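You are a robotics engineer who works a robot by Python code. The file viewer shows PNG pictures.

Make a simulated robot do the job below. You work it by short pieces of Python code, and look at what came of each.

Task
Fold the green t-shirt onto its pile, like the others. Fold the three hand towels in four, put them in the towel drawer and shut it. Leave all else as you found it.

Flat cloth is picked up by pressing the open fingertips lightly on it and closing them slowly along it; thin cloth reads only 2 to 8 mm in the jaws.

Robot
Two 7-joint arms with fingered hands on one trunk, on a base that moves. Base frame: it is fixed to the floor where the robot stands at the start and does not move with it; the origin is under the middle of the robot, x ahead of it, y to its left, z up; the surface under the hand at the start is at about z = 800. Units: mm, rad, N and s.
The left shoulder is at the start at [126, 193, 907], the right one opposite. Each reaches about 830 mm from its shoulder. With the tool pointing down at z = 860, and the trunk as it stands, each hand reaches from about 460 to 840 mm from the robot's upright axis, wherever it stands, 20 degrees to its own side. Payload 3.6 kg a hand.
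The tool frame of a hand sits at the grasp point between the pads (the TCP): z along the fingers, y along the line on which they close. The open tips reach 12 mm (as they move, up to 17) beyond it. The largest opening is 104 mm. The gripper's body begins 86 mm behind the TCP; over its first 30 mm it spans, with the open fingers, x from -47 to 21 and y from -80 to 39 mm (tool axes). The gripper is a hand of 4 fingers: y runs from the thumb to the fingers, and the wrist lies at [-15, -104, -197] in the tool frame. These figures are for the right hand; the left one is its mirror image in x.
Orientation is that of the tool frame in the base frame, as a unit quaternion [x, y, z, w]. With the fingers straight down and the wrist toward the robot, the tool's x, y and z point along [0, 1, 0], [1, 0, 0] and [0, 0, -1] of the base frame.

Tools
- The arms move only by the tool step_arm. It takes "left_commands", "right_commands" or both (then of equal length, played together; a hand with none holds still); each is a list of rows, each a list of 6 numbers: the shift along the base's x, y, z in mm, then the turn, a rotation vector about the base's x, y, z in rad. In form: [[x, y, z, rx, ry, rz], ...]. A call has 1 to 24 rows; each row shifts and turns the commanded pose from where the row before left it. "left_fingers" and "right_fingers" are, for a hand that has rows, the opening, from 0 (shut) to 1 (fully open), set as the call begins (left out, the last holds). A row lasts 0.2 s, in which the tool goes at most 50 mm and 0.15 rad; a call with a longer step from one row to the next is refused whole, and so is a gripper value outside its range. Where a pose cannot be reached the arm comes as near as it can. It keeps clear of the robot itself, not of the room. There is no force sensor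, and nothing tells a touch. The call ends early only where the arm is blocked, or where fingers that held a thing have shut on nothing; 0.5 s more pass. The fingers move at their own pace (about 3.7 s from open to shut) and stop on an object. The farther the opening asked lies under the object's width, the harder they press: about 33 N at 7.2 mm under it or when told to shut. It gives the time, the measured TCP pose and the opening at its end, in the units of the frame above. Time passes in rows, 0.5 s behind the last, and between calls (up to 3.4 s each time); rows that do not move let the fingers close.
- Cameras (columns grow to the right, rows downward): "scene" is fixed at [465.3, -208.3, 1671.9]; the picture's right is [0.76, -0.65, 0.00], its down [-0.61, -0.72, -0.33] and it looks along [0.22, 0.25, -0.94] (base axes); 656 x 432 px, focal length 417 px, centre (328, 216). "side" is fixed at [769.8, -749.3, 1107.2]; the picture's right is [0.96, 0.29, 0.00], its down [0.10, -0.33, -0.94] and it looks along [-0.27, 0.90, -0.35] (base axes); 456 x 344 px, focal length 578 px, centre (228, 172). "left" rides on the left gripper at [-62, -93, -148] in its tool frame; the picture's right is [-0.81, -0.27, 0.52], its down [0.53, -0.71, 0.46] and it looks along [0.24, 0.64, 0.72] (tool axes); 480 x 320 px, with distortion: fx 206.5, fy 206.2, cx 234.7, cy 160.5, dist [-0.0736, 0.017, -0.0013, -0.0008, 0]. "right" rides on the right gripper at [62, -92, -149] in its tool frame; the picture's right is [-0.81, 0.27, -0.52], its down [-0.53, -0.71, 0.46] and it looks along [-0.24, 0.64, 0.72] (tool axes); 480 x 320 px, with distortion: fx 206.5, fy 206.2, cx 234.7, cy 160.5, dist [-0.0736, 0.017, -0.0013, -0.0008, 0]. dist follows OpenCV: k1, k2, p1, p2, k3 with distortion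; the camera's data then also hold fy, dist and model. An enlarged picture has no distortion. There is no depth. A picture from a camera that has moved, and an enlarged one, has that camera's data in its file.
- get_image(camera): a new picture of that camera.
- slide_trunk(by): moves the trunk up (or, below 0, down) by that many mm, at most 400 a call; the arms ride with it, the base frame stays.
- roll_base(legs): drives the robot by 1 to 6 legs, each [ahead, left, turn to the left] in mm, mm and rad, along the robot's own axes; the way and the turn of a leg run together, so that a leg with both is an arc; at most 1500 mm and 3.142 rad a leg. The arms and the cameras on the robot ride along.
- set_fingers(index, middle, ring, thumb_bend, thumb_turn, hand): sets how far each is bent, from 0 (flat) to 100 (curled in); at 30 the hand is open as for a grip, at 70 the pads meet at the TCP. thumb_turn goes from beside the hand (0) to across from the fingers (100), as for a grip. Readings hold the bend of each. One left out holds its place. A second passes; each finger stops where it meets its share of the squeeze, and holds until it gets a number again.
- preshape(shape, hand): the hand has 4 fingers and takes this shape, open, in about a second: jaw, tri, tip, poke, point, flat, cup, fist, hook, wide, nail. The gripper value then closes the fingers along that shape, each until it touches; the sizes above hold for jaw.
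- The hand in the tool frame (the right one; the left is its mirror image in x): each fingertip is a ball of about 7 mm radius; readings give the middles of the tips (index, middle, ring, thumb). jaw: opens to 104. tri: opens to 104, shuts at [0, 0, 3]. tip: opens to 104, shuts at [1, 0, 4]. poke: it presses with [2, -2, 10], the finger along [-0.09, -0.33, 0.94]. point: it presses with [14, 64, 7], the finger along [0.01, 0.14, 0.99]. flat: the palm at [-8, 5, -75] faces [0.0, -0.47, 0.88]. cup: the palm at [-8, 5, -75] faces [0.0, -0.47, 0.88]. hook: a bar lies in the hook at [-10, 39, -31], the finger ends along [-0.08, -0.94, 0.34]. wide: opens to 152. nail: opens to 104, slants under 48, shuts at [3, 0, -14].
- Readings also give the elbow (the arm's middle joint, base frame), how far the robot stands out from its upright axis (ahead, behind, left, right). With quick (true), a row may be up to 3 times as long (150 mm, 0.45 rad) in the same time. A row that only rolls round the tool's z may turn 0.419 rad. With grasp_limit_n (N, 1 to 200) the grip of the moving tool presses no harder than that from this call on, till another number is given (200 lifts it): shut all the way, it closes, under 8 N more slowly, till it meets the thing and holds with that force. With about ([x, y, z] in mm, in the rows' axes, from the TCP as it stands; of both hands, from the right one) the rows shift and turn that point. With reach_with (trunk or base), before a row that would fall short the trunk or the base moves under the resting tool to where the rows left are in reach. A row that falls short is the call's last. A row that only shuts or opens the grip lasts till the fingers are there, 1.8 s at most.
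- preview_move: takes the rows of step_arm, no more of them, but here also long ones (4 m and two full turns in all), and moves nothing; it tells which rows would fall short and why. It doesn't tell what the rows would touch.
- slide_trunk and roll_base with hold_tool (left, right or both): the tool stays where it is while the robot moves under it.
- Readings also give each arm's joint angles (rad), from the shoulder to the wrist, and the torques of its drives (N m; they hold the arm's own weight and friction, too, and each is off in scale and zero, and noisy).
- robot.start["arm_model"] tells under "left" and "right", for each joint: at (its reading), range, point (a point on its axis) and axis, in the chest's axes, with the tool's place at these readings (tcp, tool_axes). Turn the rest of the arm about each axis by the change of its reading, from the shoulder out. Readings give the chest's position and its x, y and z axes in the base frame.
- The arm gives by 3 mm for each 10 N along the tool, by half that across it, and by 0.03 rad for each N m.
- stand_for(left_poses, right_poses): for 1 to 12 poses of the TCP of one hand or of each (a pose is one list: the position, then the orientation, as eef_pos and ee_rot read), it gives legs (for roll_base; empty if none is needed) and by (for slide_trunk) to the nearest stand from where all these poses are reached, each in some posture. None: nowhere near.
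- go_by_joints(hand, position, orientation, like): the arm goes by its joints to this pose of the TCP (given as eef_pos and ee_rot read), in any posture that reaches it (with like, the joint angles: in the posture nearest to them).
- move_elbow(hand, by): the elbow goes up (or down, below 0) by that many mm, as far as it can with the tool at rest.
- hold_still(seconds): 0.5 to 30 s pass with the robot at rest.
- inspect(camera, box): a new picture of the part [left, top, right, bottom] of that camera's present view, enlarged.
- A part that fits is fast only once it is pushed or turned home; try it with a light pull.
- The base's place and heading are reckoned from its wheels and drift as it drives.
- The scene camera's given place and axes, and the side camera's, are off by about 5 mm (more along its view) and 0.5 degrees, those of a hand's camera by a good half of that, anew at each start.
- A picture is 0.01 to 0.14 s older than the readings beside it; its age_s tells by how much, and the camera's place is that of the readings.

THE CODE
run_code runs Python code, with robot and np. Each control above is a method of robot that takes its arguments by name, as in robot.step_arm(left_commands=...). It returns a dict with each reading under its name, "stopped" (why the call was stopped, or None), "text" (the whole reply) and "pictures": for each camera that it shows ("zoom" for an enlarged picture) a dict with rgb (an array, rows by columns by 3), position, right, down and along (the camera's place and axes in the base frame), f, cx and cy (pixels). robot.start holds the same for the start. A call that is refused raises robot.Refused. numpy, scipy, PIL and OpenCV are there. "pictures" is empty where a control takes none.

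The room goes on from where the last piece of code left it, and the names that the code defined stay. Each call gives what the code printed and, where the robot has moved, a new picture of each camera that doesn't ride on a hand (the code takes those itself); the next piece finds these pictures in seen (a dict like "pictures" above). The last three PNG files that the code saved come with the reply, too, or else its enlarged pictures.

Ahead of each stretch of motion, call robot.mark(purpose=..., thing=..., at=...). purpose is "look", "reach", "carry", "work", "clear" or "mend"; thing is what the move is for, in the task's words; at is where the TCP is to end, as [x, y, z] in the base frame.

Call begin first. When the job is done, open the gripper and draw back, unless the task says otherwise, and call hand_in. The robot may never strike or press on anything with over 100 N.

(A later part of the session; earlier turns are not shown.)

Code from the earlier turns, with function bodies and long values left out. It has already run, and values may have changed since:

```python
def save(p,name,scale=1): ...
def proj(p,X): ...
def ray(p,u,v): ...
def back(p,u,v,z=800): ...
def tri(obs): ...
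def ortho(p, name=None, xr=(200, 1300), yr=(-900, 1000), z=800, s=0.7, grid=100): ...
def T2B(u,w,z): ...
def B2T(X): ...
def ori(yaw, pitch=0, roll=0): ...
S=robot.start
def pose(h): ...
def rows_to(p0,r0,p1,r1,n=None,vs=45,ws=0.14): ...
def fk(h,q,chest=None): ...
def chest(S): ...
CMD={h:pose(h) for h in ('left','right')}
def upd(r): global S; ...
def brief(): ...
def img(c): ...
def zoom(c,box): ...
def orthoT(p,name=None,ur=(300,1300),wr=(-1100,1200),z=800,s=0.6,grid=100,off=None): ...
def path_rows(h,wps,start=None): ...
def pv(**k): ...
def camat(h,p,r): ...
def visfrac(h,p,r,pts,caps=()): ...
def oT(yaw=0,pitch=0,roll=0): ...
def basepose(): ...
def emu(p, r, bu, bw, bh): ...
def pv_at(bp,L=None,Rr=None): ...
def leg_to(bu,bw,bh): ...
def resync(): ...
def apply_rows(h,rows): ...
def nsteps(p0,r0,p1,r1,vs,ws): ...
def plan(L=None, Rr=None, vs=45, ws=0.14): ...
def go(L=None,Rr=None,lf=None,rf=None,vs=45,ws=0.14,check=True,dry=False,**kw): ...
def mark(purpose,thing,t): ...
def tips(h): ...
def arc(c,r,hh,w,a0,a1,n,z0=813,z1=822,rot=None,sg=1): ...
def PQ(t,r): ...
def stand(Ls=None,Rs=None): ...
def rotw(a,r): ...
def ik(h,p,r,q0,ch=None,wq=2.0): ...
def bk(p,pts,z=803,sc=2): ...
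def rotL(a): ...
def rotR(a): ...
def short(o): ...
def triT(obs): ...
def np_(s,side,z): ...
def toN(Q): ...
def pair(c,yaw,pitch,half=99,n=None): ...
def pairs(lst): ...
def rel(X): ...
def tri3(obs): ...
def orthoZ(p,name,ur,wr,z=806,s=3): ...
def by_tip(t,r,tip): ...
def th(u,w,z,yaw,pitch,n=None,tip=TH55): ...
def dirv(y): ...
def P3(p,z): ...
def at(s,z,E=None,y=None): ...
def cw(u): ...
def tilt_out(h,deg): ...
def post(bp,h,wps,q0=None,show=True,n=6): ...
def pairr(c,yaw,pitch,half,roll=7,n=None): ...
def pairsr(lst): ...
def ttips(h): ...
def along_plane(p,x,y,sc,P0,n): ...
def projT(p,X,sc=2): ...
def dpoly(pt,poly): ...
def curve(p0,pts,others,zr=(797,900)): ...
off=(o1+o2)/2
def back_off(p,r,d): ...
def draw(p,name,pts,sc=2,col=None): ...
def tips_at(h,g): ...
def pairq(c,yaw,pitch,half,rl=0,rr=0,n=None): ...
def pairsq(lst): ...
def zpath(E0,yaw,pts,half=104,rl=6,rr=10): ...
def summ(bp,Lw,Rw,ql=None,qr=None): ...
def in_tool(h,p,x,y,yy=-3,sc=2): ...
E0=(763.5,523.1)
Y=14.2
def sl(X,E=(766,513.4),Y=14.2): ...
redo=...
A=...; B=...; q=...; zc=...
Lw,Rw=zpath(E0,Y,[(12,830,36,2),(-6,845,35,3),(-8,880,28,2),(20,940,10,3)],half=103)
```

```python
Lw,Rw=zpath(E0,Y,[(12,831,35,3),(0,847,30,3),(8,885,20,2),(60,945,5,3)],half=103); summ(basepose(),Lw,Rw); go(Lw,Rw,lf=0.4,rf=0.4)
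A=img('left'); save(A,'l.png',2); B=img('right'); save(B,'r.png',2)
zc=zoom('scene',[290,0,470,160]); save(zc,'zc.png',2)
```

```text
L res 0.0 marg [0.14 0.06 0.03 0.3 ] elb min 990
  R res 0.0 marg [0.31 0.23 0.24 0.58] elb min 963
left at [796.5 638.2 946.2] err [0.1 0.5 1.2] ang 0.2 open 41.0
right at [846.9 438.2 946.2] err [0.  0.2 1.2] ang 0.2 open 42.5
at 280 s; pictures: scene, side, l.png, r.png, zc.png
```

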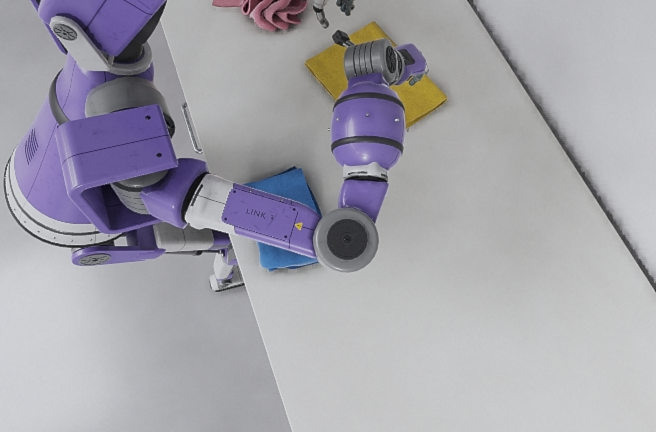

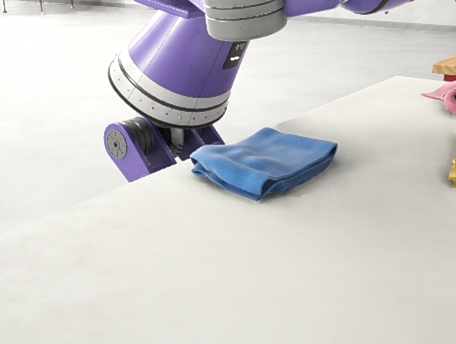

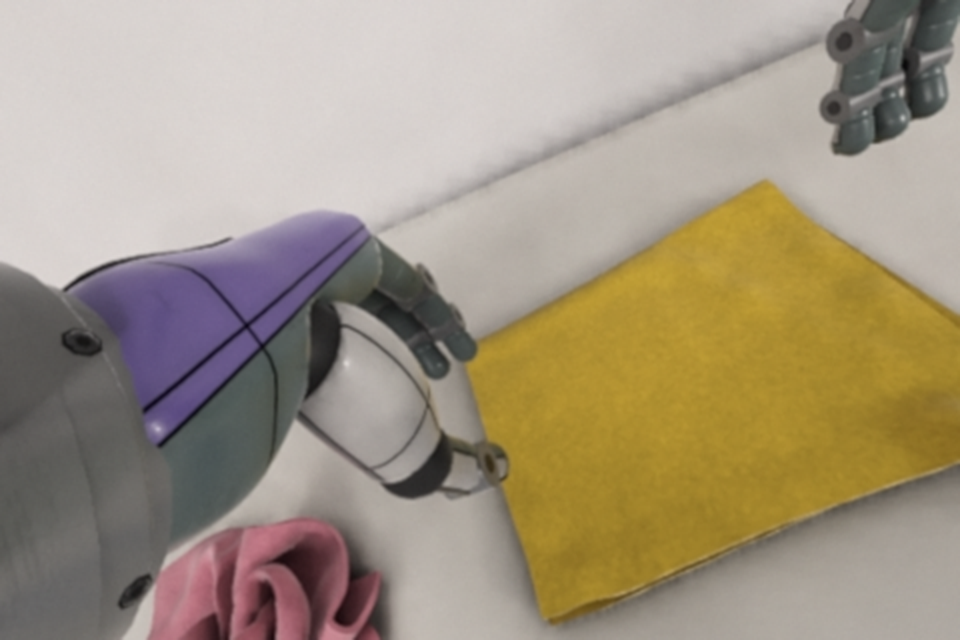

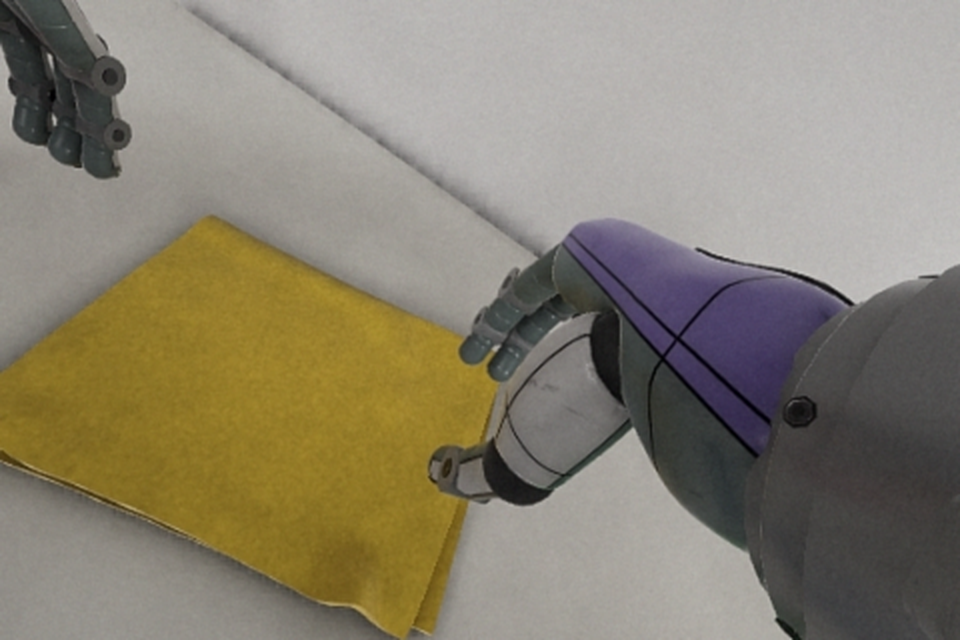

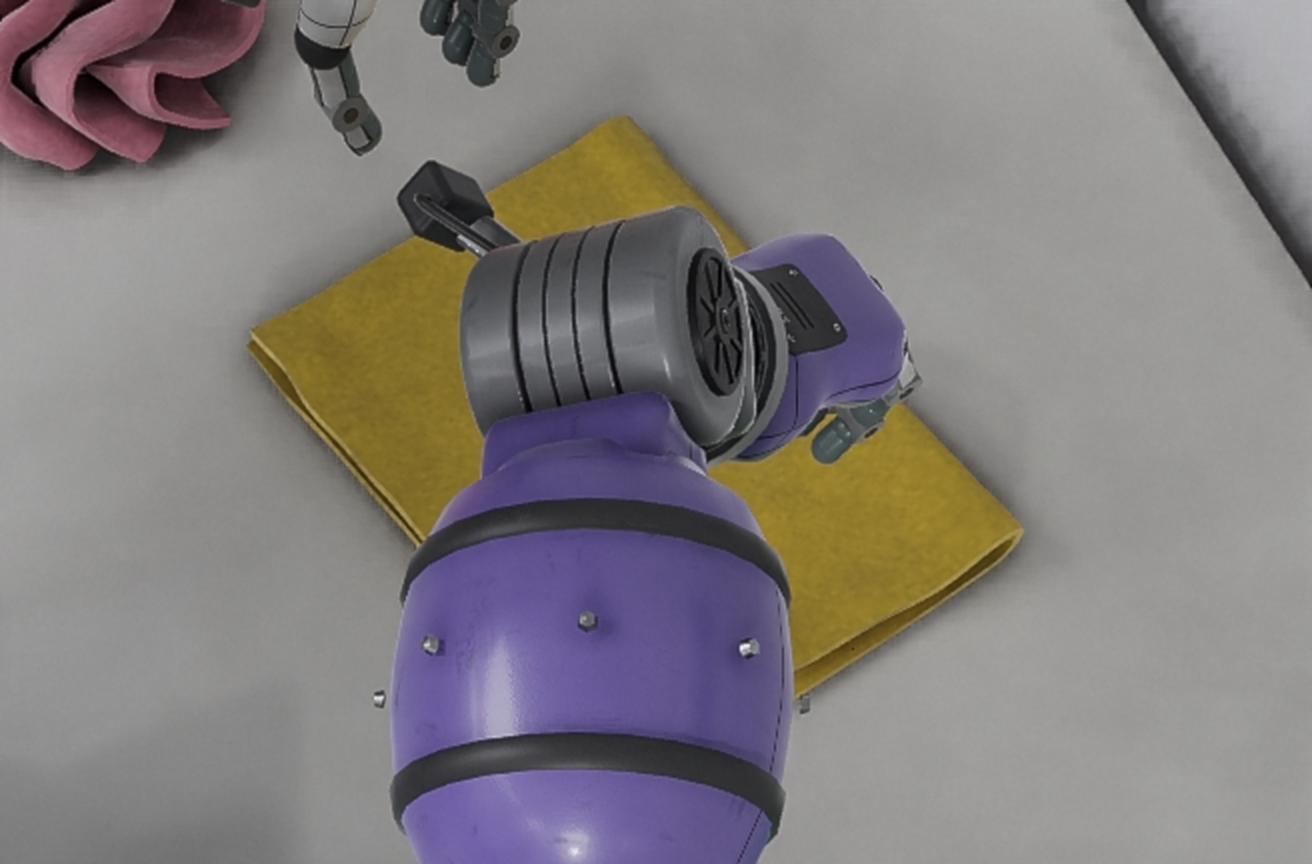

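```python
c=[bk(A,[(548,622)],806)[0],bk(B,[(402,638)],808)[0],bk(B,[(432,634)],803)[0],bk(B,[(210,215)],816)[0],bk(A,[(767,180)],816)[0]]
print(np.array(c)); print(sl(np.array(c)))
NL,NRt,FL,FR=c[0][:2],(c[1][:2]+c[2][:2])/2,c[3][:2],c[4][:2]
Mn=(NL+NRt)/2; Mf=(FL+FR)/2; ax=(Mf-Mn); Ly=np.linalg.norm(ax); Yy=np.degrees(np.arctan2(ax[1],ax[0])); print(Mn,Mf,Ly,Yy)
d=ax/Ly; l=np.array([-d[1],d[0]]); M=Mn+d*(Ly/2+2)-5*l; print(M)
L2,R2=pairsr([((M[0],M[1],880),Yy-90,0,72,6),((M[0],M[1],816),Yy-90,0,72,6),((M[0]-20,M[1],1000),Yy-70,10,72,6)])
for b2 in [(300,740,-20),(300,760,-25),(310,790,-28),(290,740,-28)]:
    print(' ',b2,short(pv_at(b2,[(T2B(*w[0]),w[1]) for w in L2],[(T2B(*w[0]),w[1]) for w in R2]))); summ(b2,L2,R2)
```

```text
[[ 719.   658.6  806. ]
 [ 783.1  382.   808. ]
 [ 795.3  365.9  803. ]
 [ 932.2  707.2  816. ]
 [1008.   418.8  816. ]]
[[  -9.9  152.3  806. ]
 [ -15.7 -131.6  808. ]
 [  -7.8 -150.2  803. ]
 [ 208.7  147.1  816. ]
 [ 211.4 -151.1  816. ]]
[754.1   516.275] [970.1 563. ] 220.9959855404618 12.206118996087318
[865.11193254 535.17339176]
  (300, 740, -20) ['ok']
  L res 0.0 marg [0.74 0.71 0.92] elb min 1022
  R res 0.0 marg [0.  0.1 0. ] elb min 1039
  (300, 760, -25) ['ok']
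  L res 0.0 marg [0.84 0.81 0.91] elb min 1021
  R res 0.0 marg [0.   0.1  0.02] elb min 1024
  (310, 790, -28) ['ok']
  L res 0.0 marg [0.86 0.83 0.88] elb min 1021
  R res 0.0 marg [0.   0.11 0.03] elb min 1013
  (290, 740, -28) ['ok']
  L res 0.0 marg [0.88 0.95 0.86] elb min 1021
  R res 0.0 marg [0.   0.1  0.01] elb min 1018
at 280 s; pictures: scene, side
```

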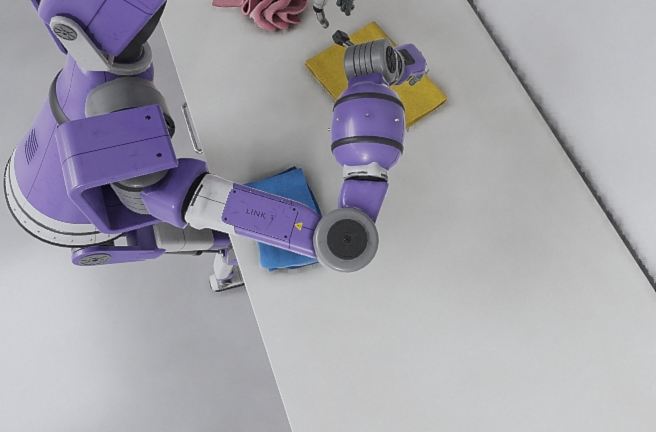

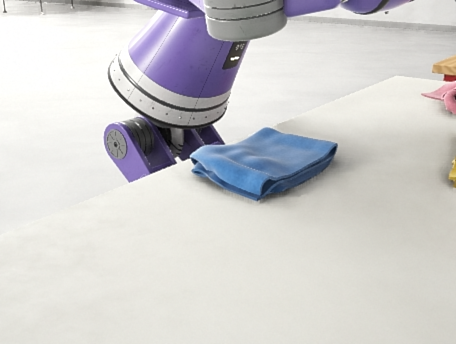

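```python
mark('reach','yellow hand towel',(865,537,870))
r=upd(robot.roll_base(legs=[leg_to(292,780,-26)])); print(r['stopped']); resync(); print(basepose())
Lw,Rw=pairsr([((865,537,868),Yy-90,0,74,5)]); summ(basepose(),Lw,Rw)
go(Lw,Rw,lf=0.62,rf=0.62); brief()
A=img('left'); B=img('right'); save(A,'l.png',2)
orthoT(A,'oa.png',ur=(680,1050),wr=(330,740),s=2,grid=50,z=809)
orthoT(B,'ob.png',ur=(680,1050),wr=(330,740),s=2,grid=50,z=809)
```

```text
None
(np.float64(290.39617015828895), np.float64(785.1362712022659), np.float64(-25.806370035821956))
  L res 0.1 marg [0.76] elb min 1050
  R res 0.0 marg [0.01] elb min 1032
left at [937.4 552.6 868.5] err [ 0.  -0.   0.5] ang 0.3 open 65.5
right at [793.3 521.7 867.9] err [ 0.7  0.4 -0.1] ang 0.3 open 64.5
left T [937.4 552.6 868.5] B [1067.7, 209.9, 868.5] open 65.5 q [ 1.93  0.36 -1.26  0.86  1.65 -1.08 -0.51] elb [ 748.  872. 1057.]
right T [793.3 521.7 867.9] B [921.6, 228.6, 867.9] open 64.5 q [ 1.95  0.21 -1.49  1.56  0.82 -1.93  2.16] elb [ 537.  412. 1057.]
base [534.8, 644.3, -0.789] chest [576.7, 600.8, 1120.1] [0.5974, -0.6007, -0.5313] trunk [-342.0, 195.0] out [760.0, 280.0, 350.0, 290.0] clock 285.9
at 286 s; pictures: scene, side, l.png, oa.png, ob.png
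```

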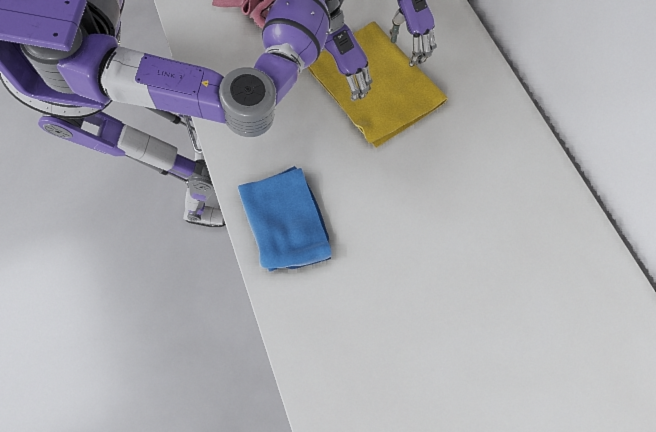

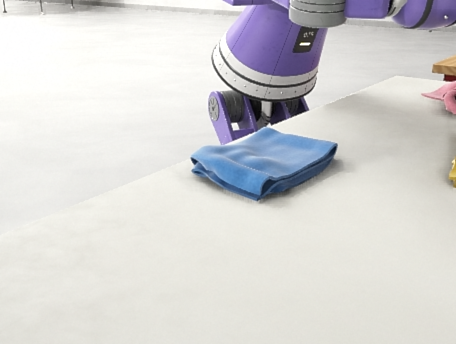

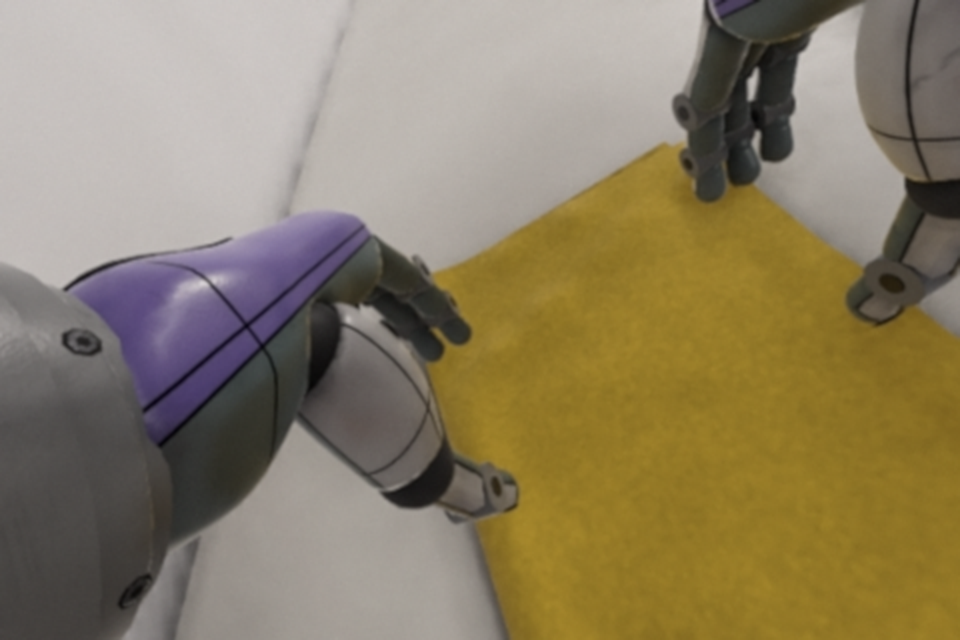

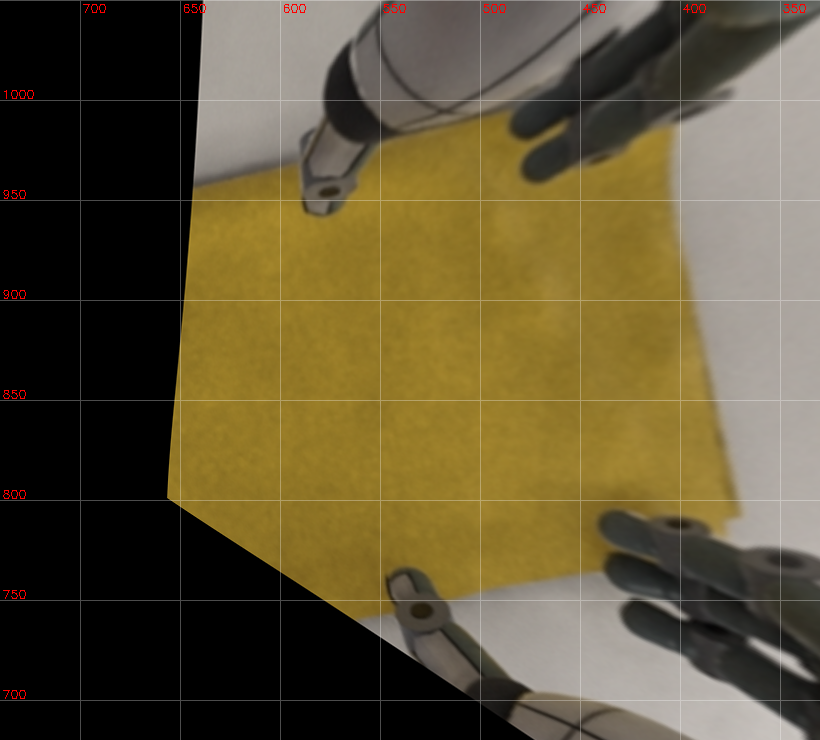

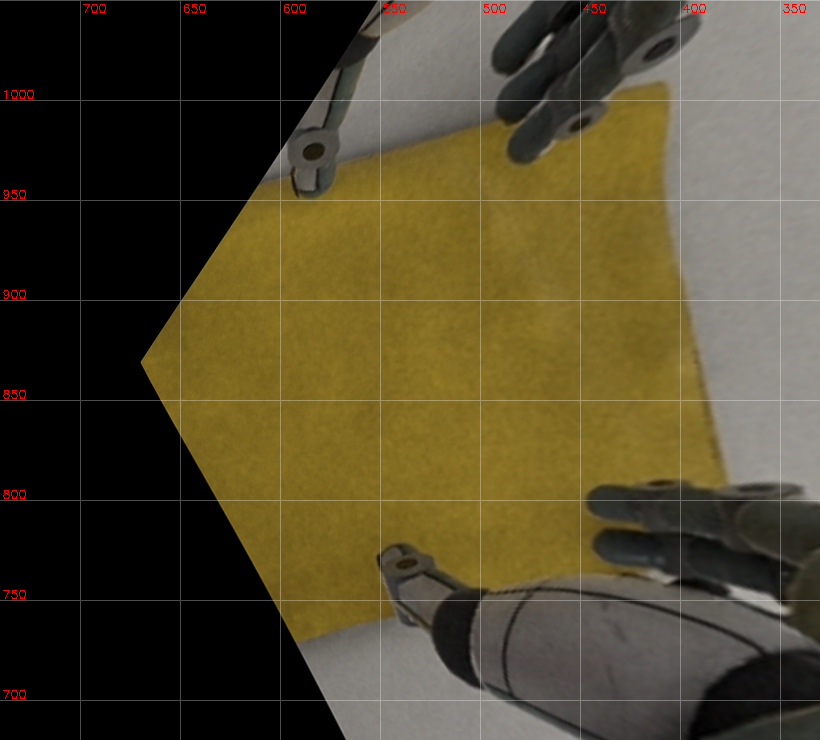

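```python
Y2=Yy-90+0.5
Lw,Rw=pairsr([((862,536.5,838),Y2,1.5,74,5,1),((862,536.5,816),Y2,1.7,74,5,3)]); go(Lw,Rw)
print(np.round(tips('left'),1),np.round(tips('right'),1))
eL=B2T(pose('left')[0]-CMD['left'][0])[2]; eR=B2T(pose('right')[0]-CMD['right'][0])[2]
if min(eL,eR)>1.8:
    mark('work','yellow hand towel',(862,536,816))
    Lw,Rw=pairsr([((862,536.5,815.7),Y2,1.7,74,5,13)]); go(Lw,Rw,lf=0,rf=0)
    print(ttips('left'),ttips('right'))
A=img('left'); save(A,'l.png',2); B=img('right'); save(B,'r.png',2)
```

```text
left at [934.3 552.9 818.4] err [0.1 0.2 2.4] ang 0.2 open 65.5
right at [791.  520.2 818.4] err [ 1.2 -0.   2.4] ang 0.3 open 65.0
[[936.6 513.9 815.3]
 [952.8 517.1 814.2]
 [969.5 519.7 817.1]
 [924.8 591.8 813.9]] [[805.8 482.8 815.9]
 [788.9 479.1 814.8]
 [773.7 475.3 817.3]
 [783.2 560.1 815. ]]
left at [933.7 551.8 819.8] err [-0.5 -1.   4.1] ang 0.3 open 0.0
right at [791.4 520.2 819.5] err [ 1.6 -0.   3.8] ang 0.4 open 0.0
[[ -5.3   2.    4.5]
 [ 12.3   2.9   4.9]
 [ 27.8   0.5   0.8]
 [ -0.4 -16.9   3.6]] [[  7.1   2.8   3.8]
 [-11.    3.9   4.5]
 [-28.3   0.8  -0.2]
 [  1.7 -16.2   2.8]]
at 293 s; pictures: scene, side, l.png, r.png
```

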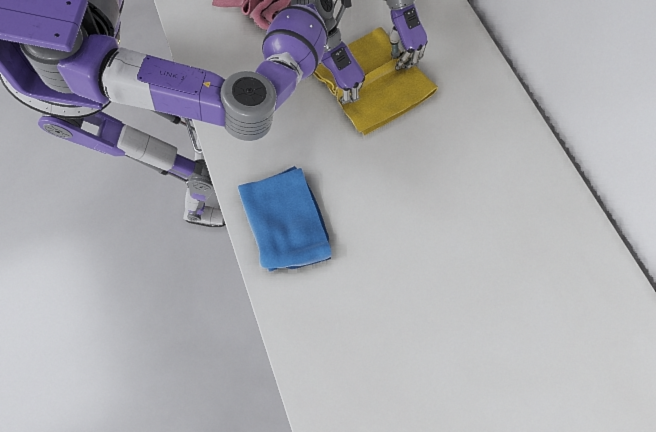

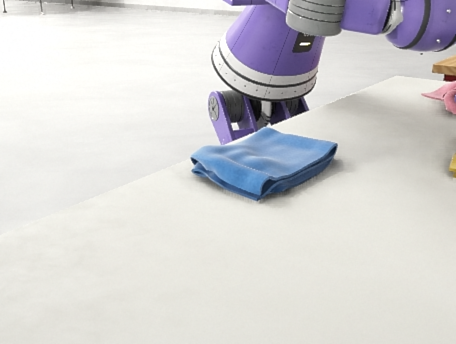

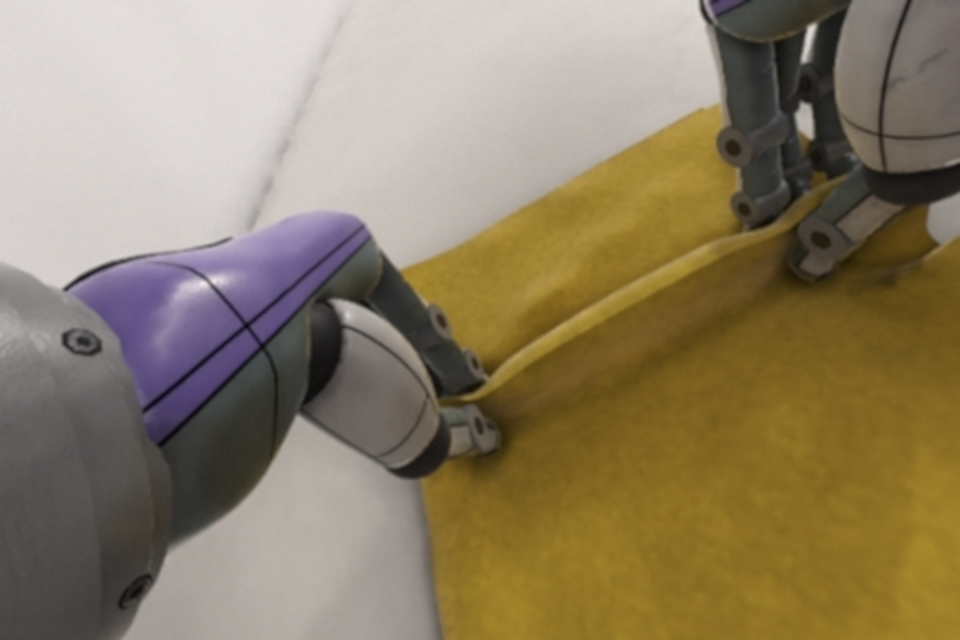

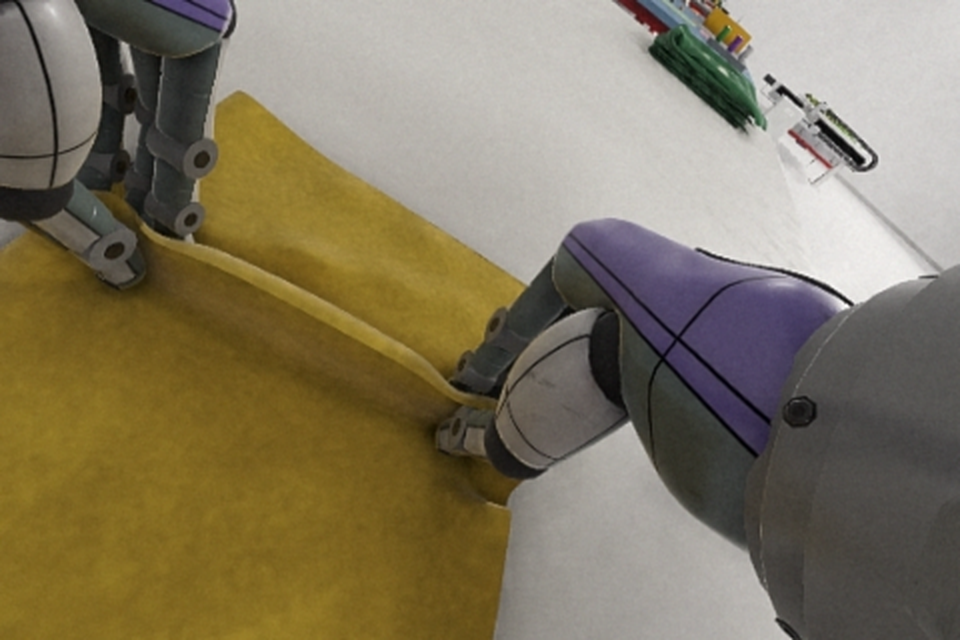

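```python
mark('work','yellow hand towel',(850,545,1005))
Lw,Rw=pairsr([((862,536.5,840),Y2,1.7,74,5,2),((861,538,900),Y2+3,3,74,5,2),((852,545,1005),Y2+24,10,74,5,4)]); summ(basepose(),Lw,Rw); go(Lw,Rw)
print(ttips('left'),ttips('right'))
A=img('left'); save(A,'l.png',2); B=img('right'); save(B,'r.png',2)
```

```text
L res 0.0 marg [0.78 0.86 0.9 ] elb min 1039
  R res 0.0 marg [0.14 0.07 0.18] elb min 1054
left at [ 912.   589.5 1005.9] err [0.6 0.3 0.9] ang 0.3 open 0.0
right at [ 794.1  501.2 1005.2] err [1.4 0.5 0.2] ang 0.3 open 0.0
[[ -7.1   2.1   3.6]
 [ 12.4   4.5   6. ]
 [ 27.3   3.    1. ]
 [  1.9 -15.9   2.8]] [[  6.7   3.9   5.1]
 [-10.7   3.3   5.1]
 [-28.3   0.8  -0.2]
 [  4.3 -15.4   2.7]]
at 295 s; pictures: scene, side, l.png, r.png
```

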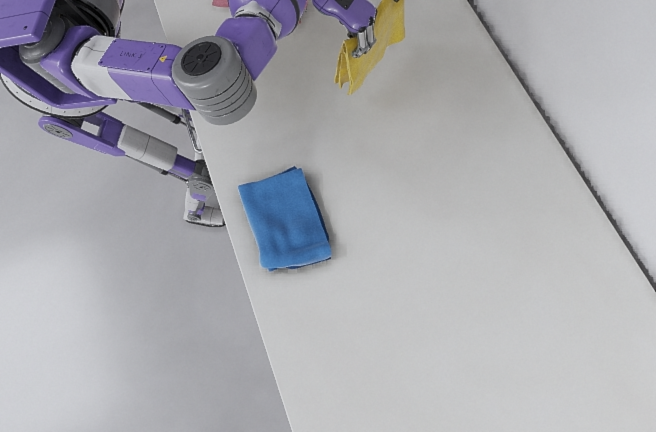

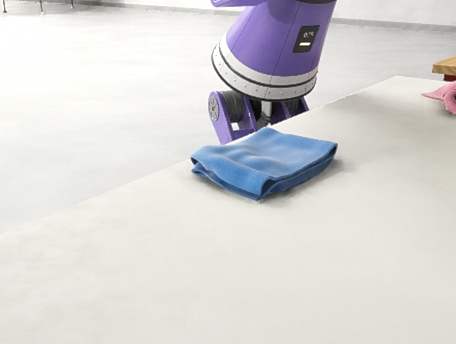

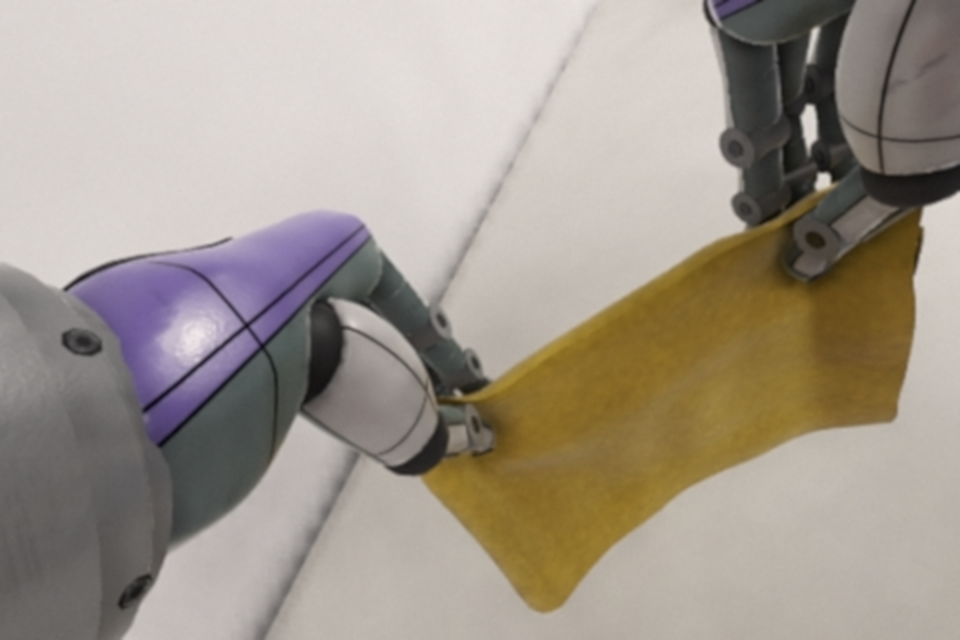

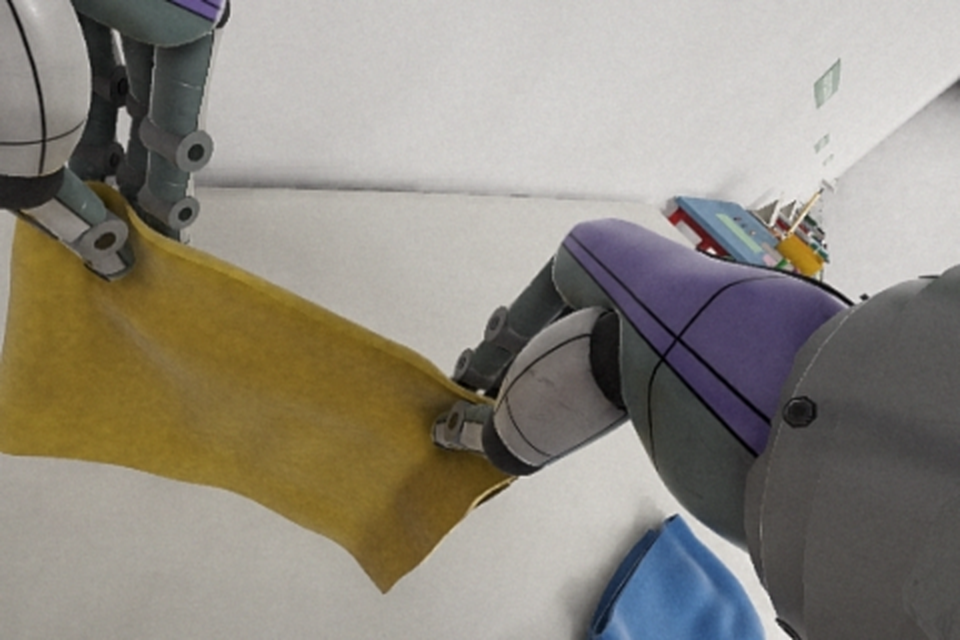

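```python
mark('carry','yellow hand towel',(482,548,832))
r=upd(robot.roll_base(legs=[leg_to(-60,548,0)])); print(r['stopped']); resync(); print(basepose())
layp=[((715,548,982),0,24,74,5,3),((680,548,946),0,32,74,5,2),((600,548,920),0,34,74,5,3),((550,548,890),0,36,74,5,2),((511,548,858),0,38,74,5,2),((482,548,831),0,40,74,5,3)]
Lw,Rw=pairsr(layp); summ(basepose(),Lw,Rw); go(Lw,Rw); brief()
A=img('left'); save(A,'l.png',2); B=img('right'); save(B,'r.png',2)
```

```text
None
(np.float64(-49.621894682267374), np.float64(550.047786622346), np.float64(1.6383083509444774))
  L res 0.0 marg [0.78 0.9  0.62 0.45 0.36 0.34] elb min 948
  R res 0.0 marg [0.71 0.82 0.57 0.4  0.32 0.3 ] elb min 1014
left at [480.6 620.9 831.5] err [-1.4 -1.1  0.5] ang 0.2 open 0.0
right at [480.7 474.  831.8] err [-1.3 -0.   0.8] ang 0.1 open 0.0
left T [480.6 620.9 831.5] B [659.5, 426.0, 831.5] open 0.0 q [ 1.45  0.73 -1.56  2.18 -0.45 -1.36  1.66] elb [218. 935. 951.]
right T [480.7 474.  831.8] B [610.8, 287.4, 831.8] open 0.0 q [ 1.78  0.76 -1.93  2.22 -0.39 -1.49  1.92] elb [ 267.  170. 1014.]
base [135.6, 535.1, -0.31] chest [196.0, 515.1, 1119.6] [0.8059, -0.2603, -0.5317] trunk [-342.0, 195.0] out [550.0, 280.0, 440.0, 460.0] clock 303.7
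at 304 s; pictures: scene, side, l.png, r.png
```

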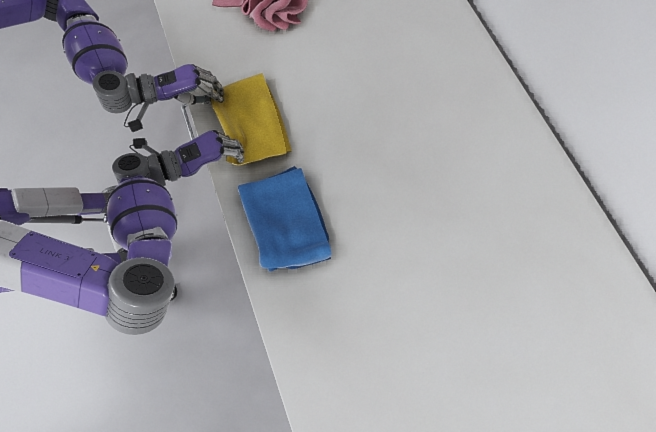

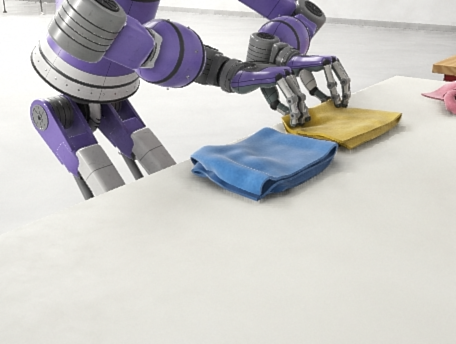

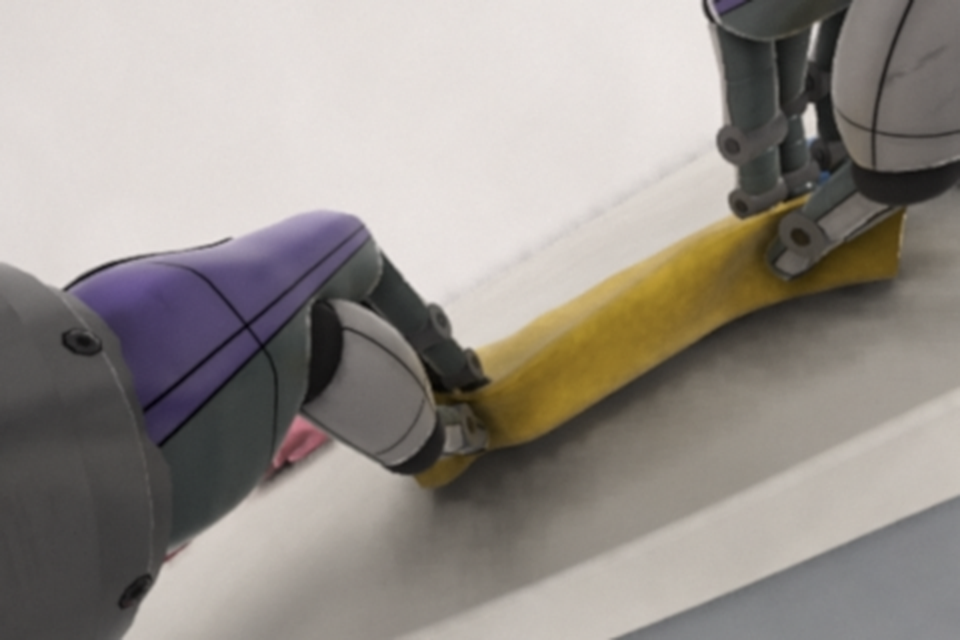

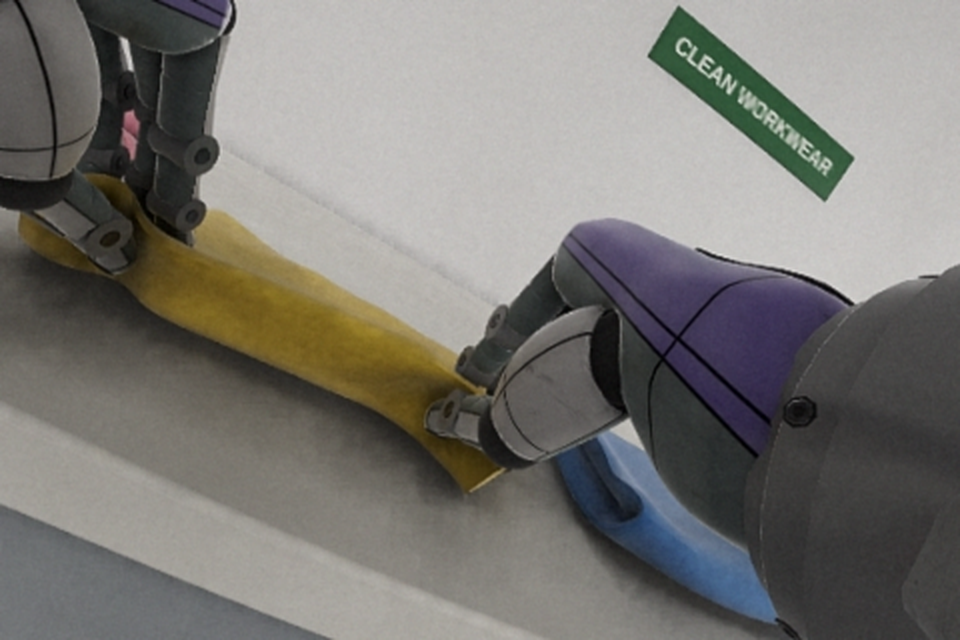

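```python
mark('clear','yellow hand towel',(490,560,1010))
Lw,Rw=pairsr([((481,548,833),0,40,74,5,3),((462,548,847),0,40,74,5,3),((447,548,880),0,36,76,5,2),((490,560,1010),0,10,115,0,4)])
summ(basepose(),Lw,Rw); go(Lw,Rw,lf=0.45,rf=0.45)
A=img('left'); B=img('right'); save(B,'r.png',2)
zs=zoom('side',[270,70,456,170]); save(zs,'zs.png',2)
zc=zoom('scene',[190,0,330,180]); save(zc,'zc.png',2)
```

```text
L res 0.0 marg [0.33 0.24 0.12 0.35] elb min 951
  R res 0.0 marg [0.29 0.2  0.08 0.35] elb min 1014
left at [ 489.2  674.5 1011.1] err [-0.8 -0.5  1.1] ang 0.1 open 46.8
right at [ 489.7  444.7 1011.1] err [-0.3 -0.3  1.1] ang 0.4 open 47.0
at 308 s; pictures: scene, side, r.png, zs.png, zc.png
```

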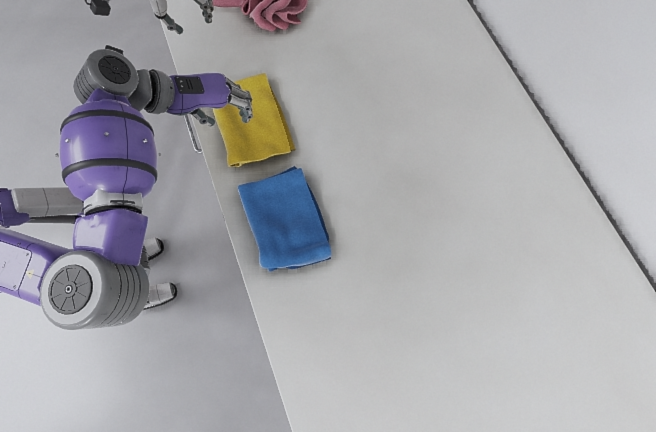

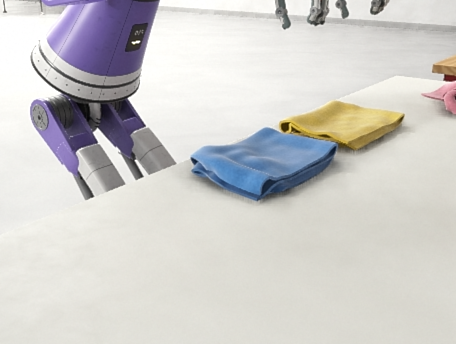

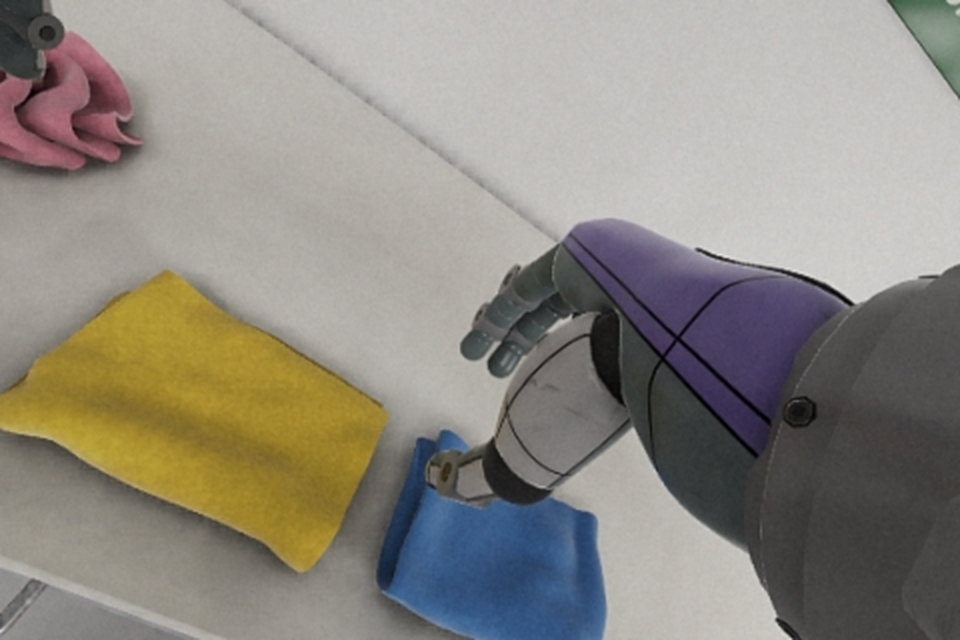

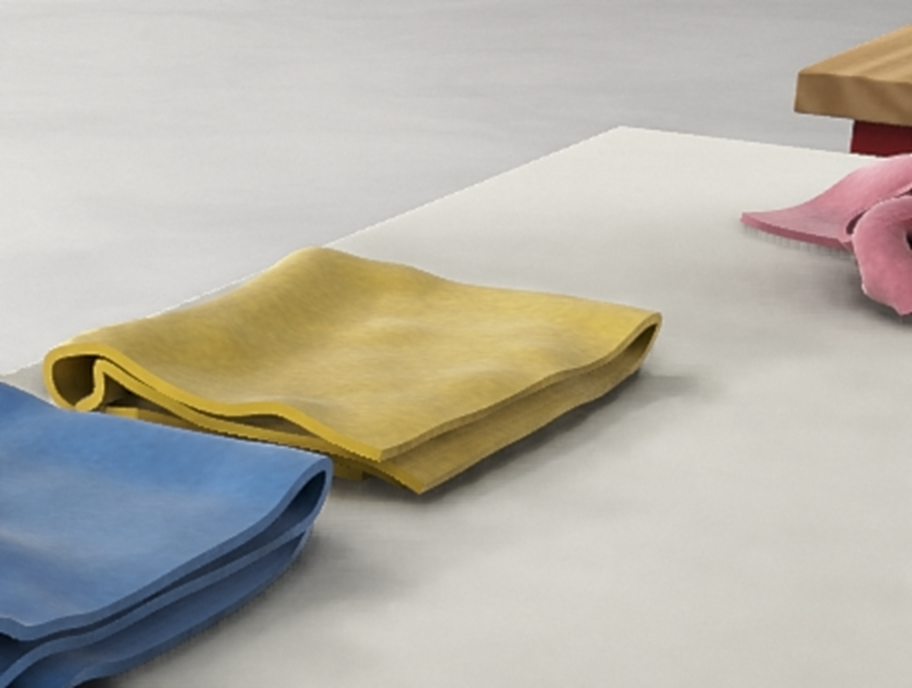

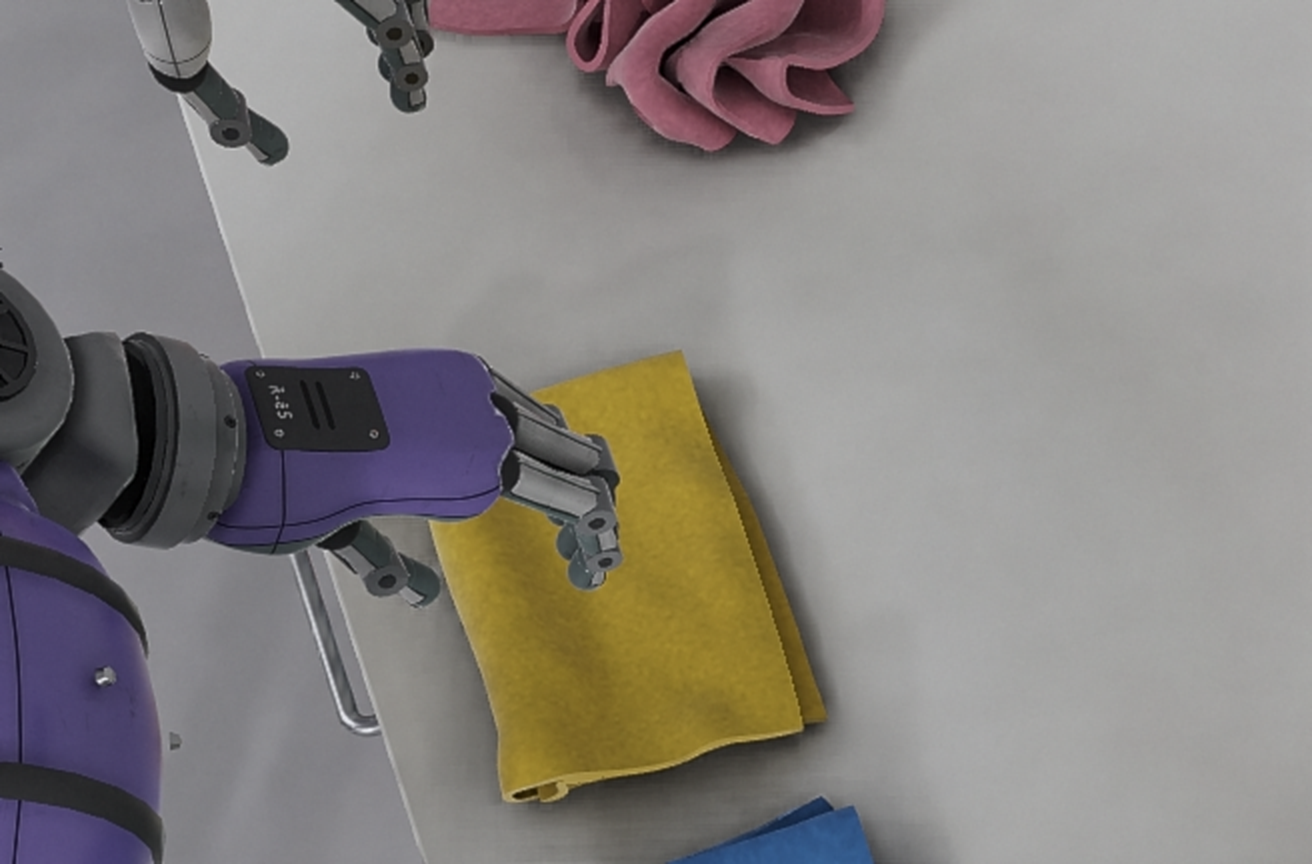

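```python
mark('reach','pink hand towel',(620,900,1010))
r=upd(robot.roll_base(legs=[leg_to(80,890,0)])); print(r['stopped']); resync(); print(basepose()); brief()
A=img('left'); save(A,'l.png',2); B=img('right'); save(B,'r.png',2)
```

```text
None
(np.float64(85.59083780646287), np.float64(882.0080206458373), np.float64(-0.2524523729872392))
left T [ 625.9  989.7 1010.5] B [919.1, 725.6, 1010.5] open 46.8 q [ 1.96  0.75 -1.1   2.14  0.86 -1.66  1.16] elb [ 410. 1267. 1082.]
right T [ 618.4  760.  1010.5] B [835.7, 511.4, 1010.5] open 47.0 q [ 2.3   0.83 -1.49  2.17  0.97 -1.5   1.37] elb [ 390.  477. 1150.]
base [373.7, 803.5, -0.343] chest [431.1, 782.9, 1120.6] [0.7976, -0.2862, -0.5309] trunk [-342.0, 194.0] out [600.0, 280.0, 460.0, 470.0] clock 311.1
at 311 s; pictures: scene, side, l.png, r.png
```

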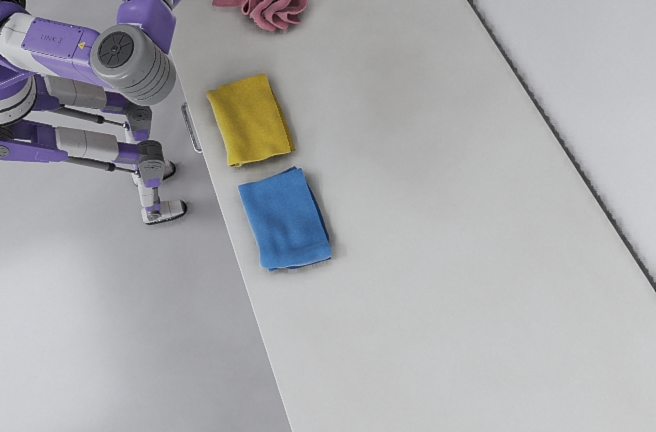

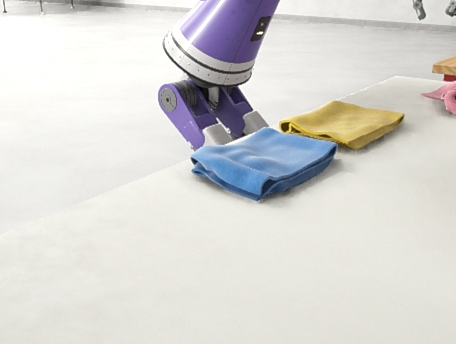

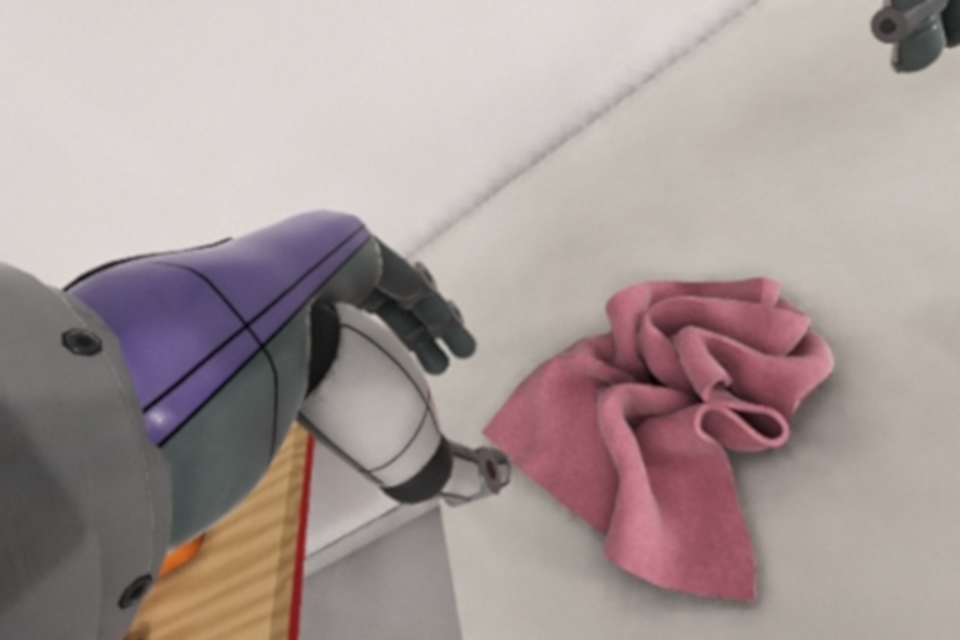

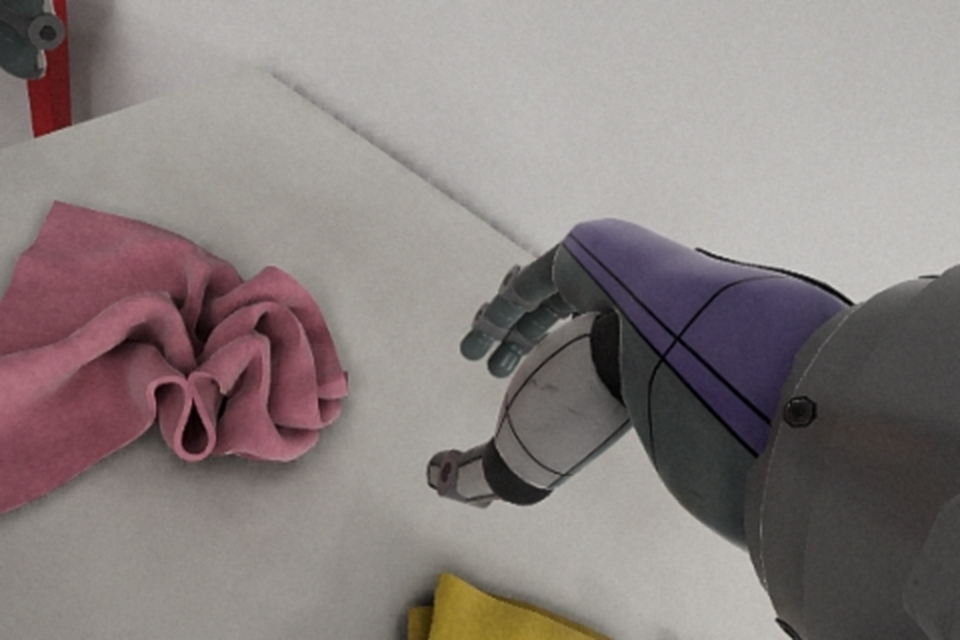

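```python
za=zoom('left',[230,125,430,315]); save(za,'za.png',2); zb=zoom('right',[0,90,190,270]); save(zb,'zb.png',2)
orthoT(A,'oa.png',ur=(480,900),wr=(720,1160),s=2,grid=50,z=805)
print('far corner',triT([(A,484,431),(B,55,201)]),'near corner',bk(A,[(756,601)],804), bk(seen['scene'],[(212,5)],804,sc=1))
print('table left edge',bk(A,[(440,505),(462,635)],801))
```

```text
far corner (array([ 762.7, 1076.4,  808.3]), array([0.4, 0.4])) near corner [[548.1 936.7 804. ]] [[547.1 920.2 804. ]]
table left edge [[ 716.9 1149.4  801. ]
 [ 600.8 1149.4  801. ]]
at 311 s; pictures: za.png, zb.png, oa.png
```

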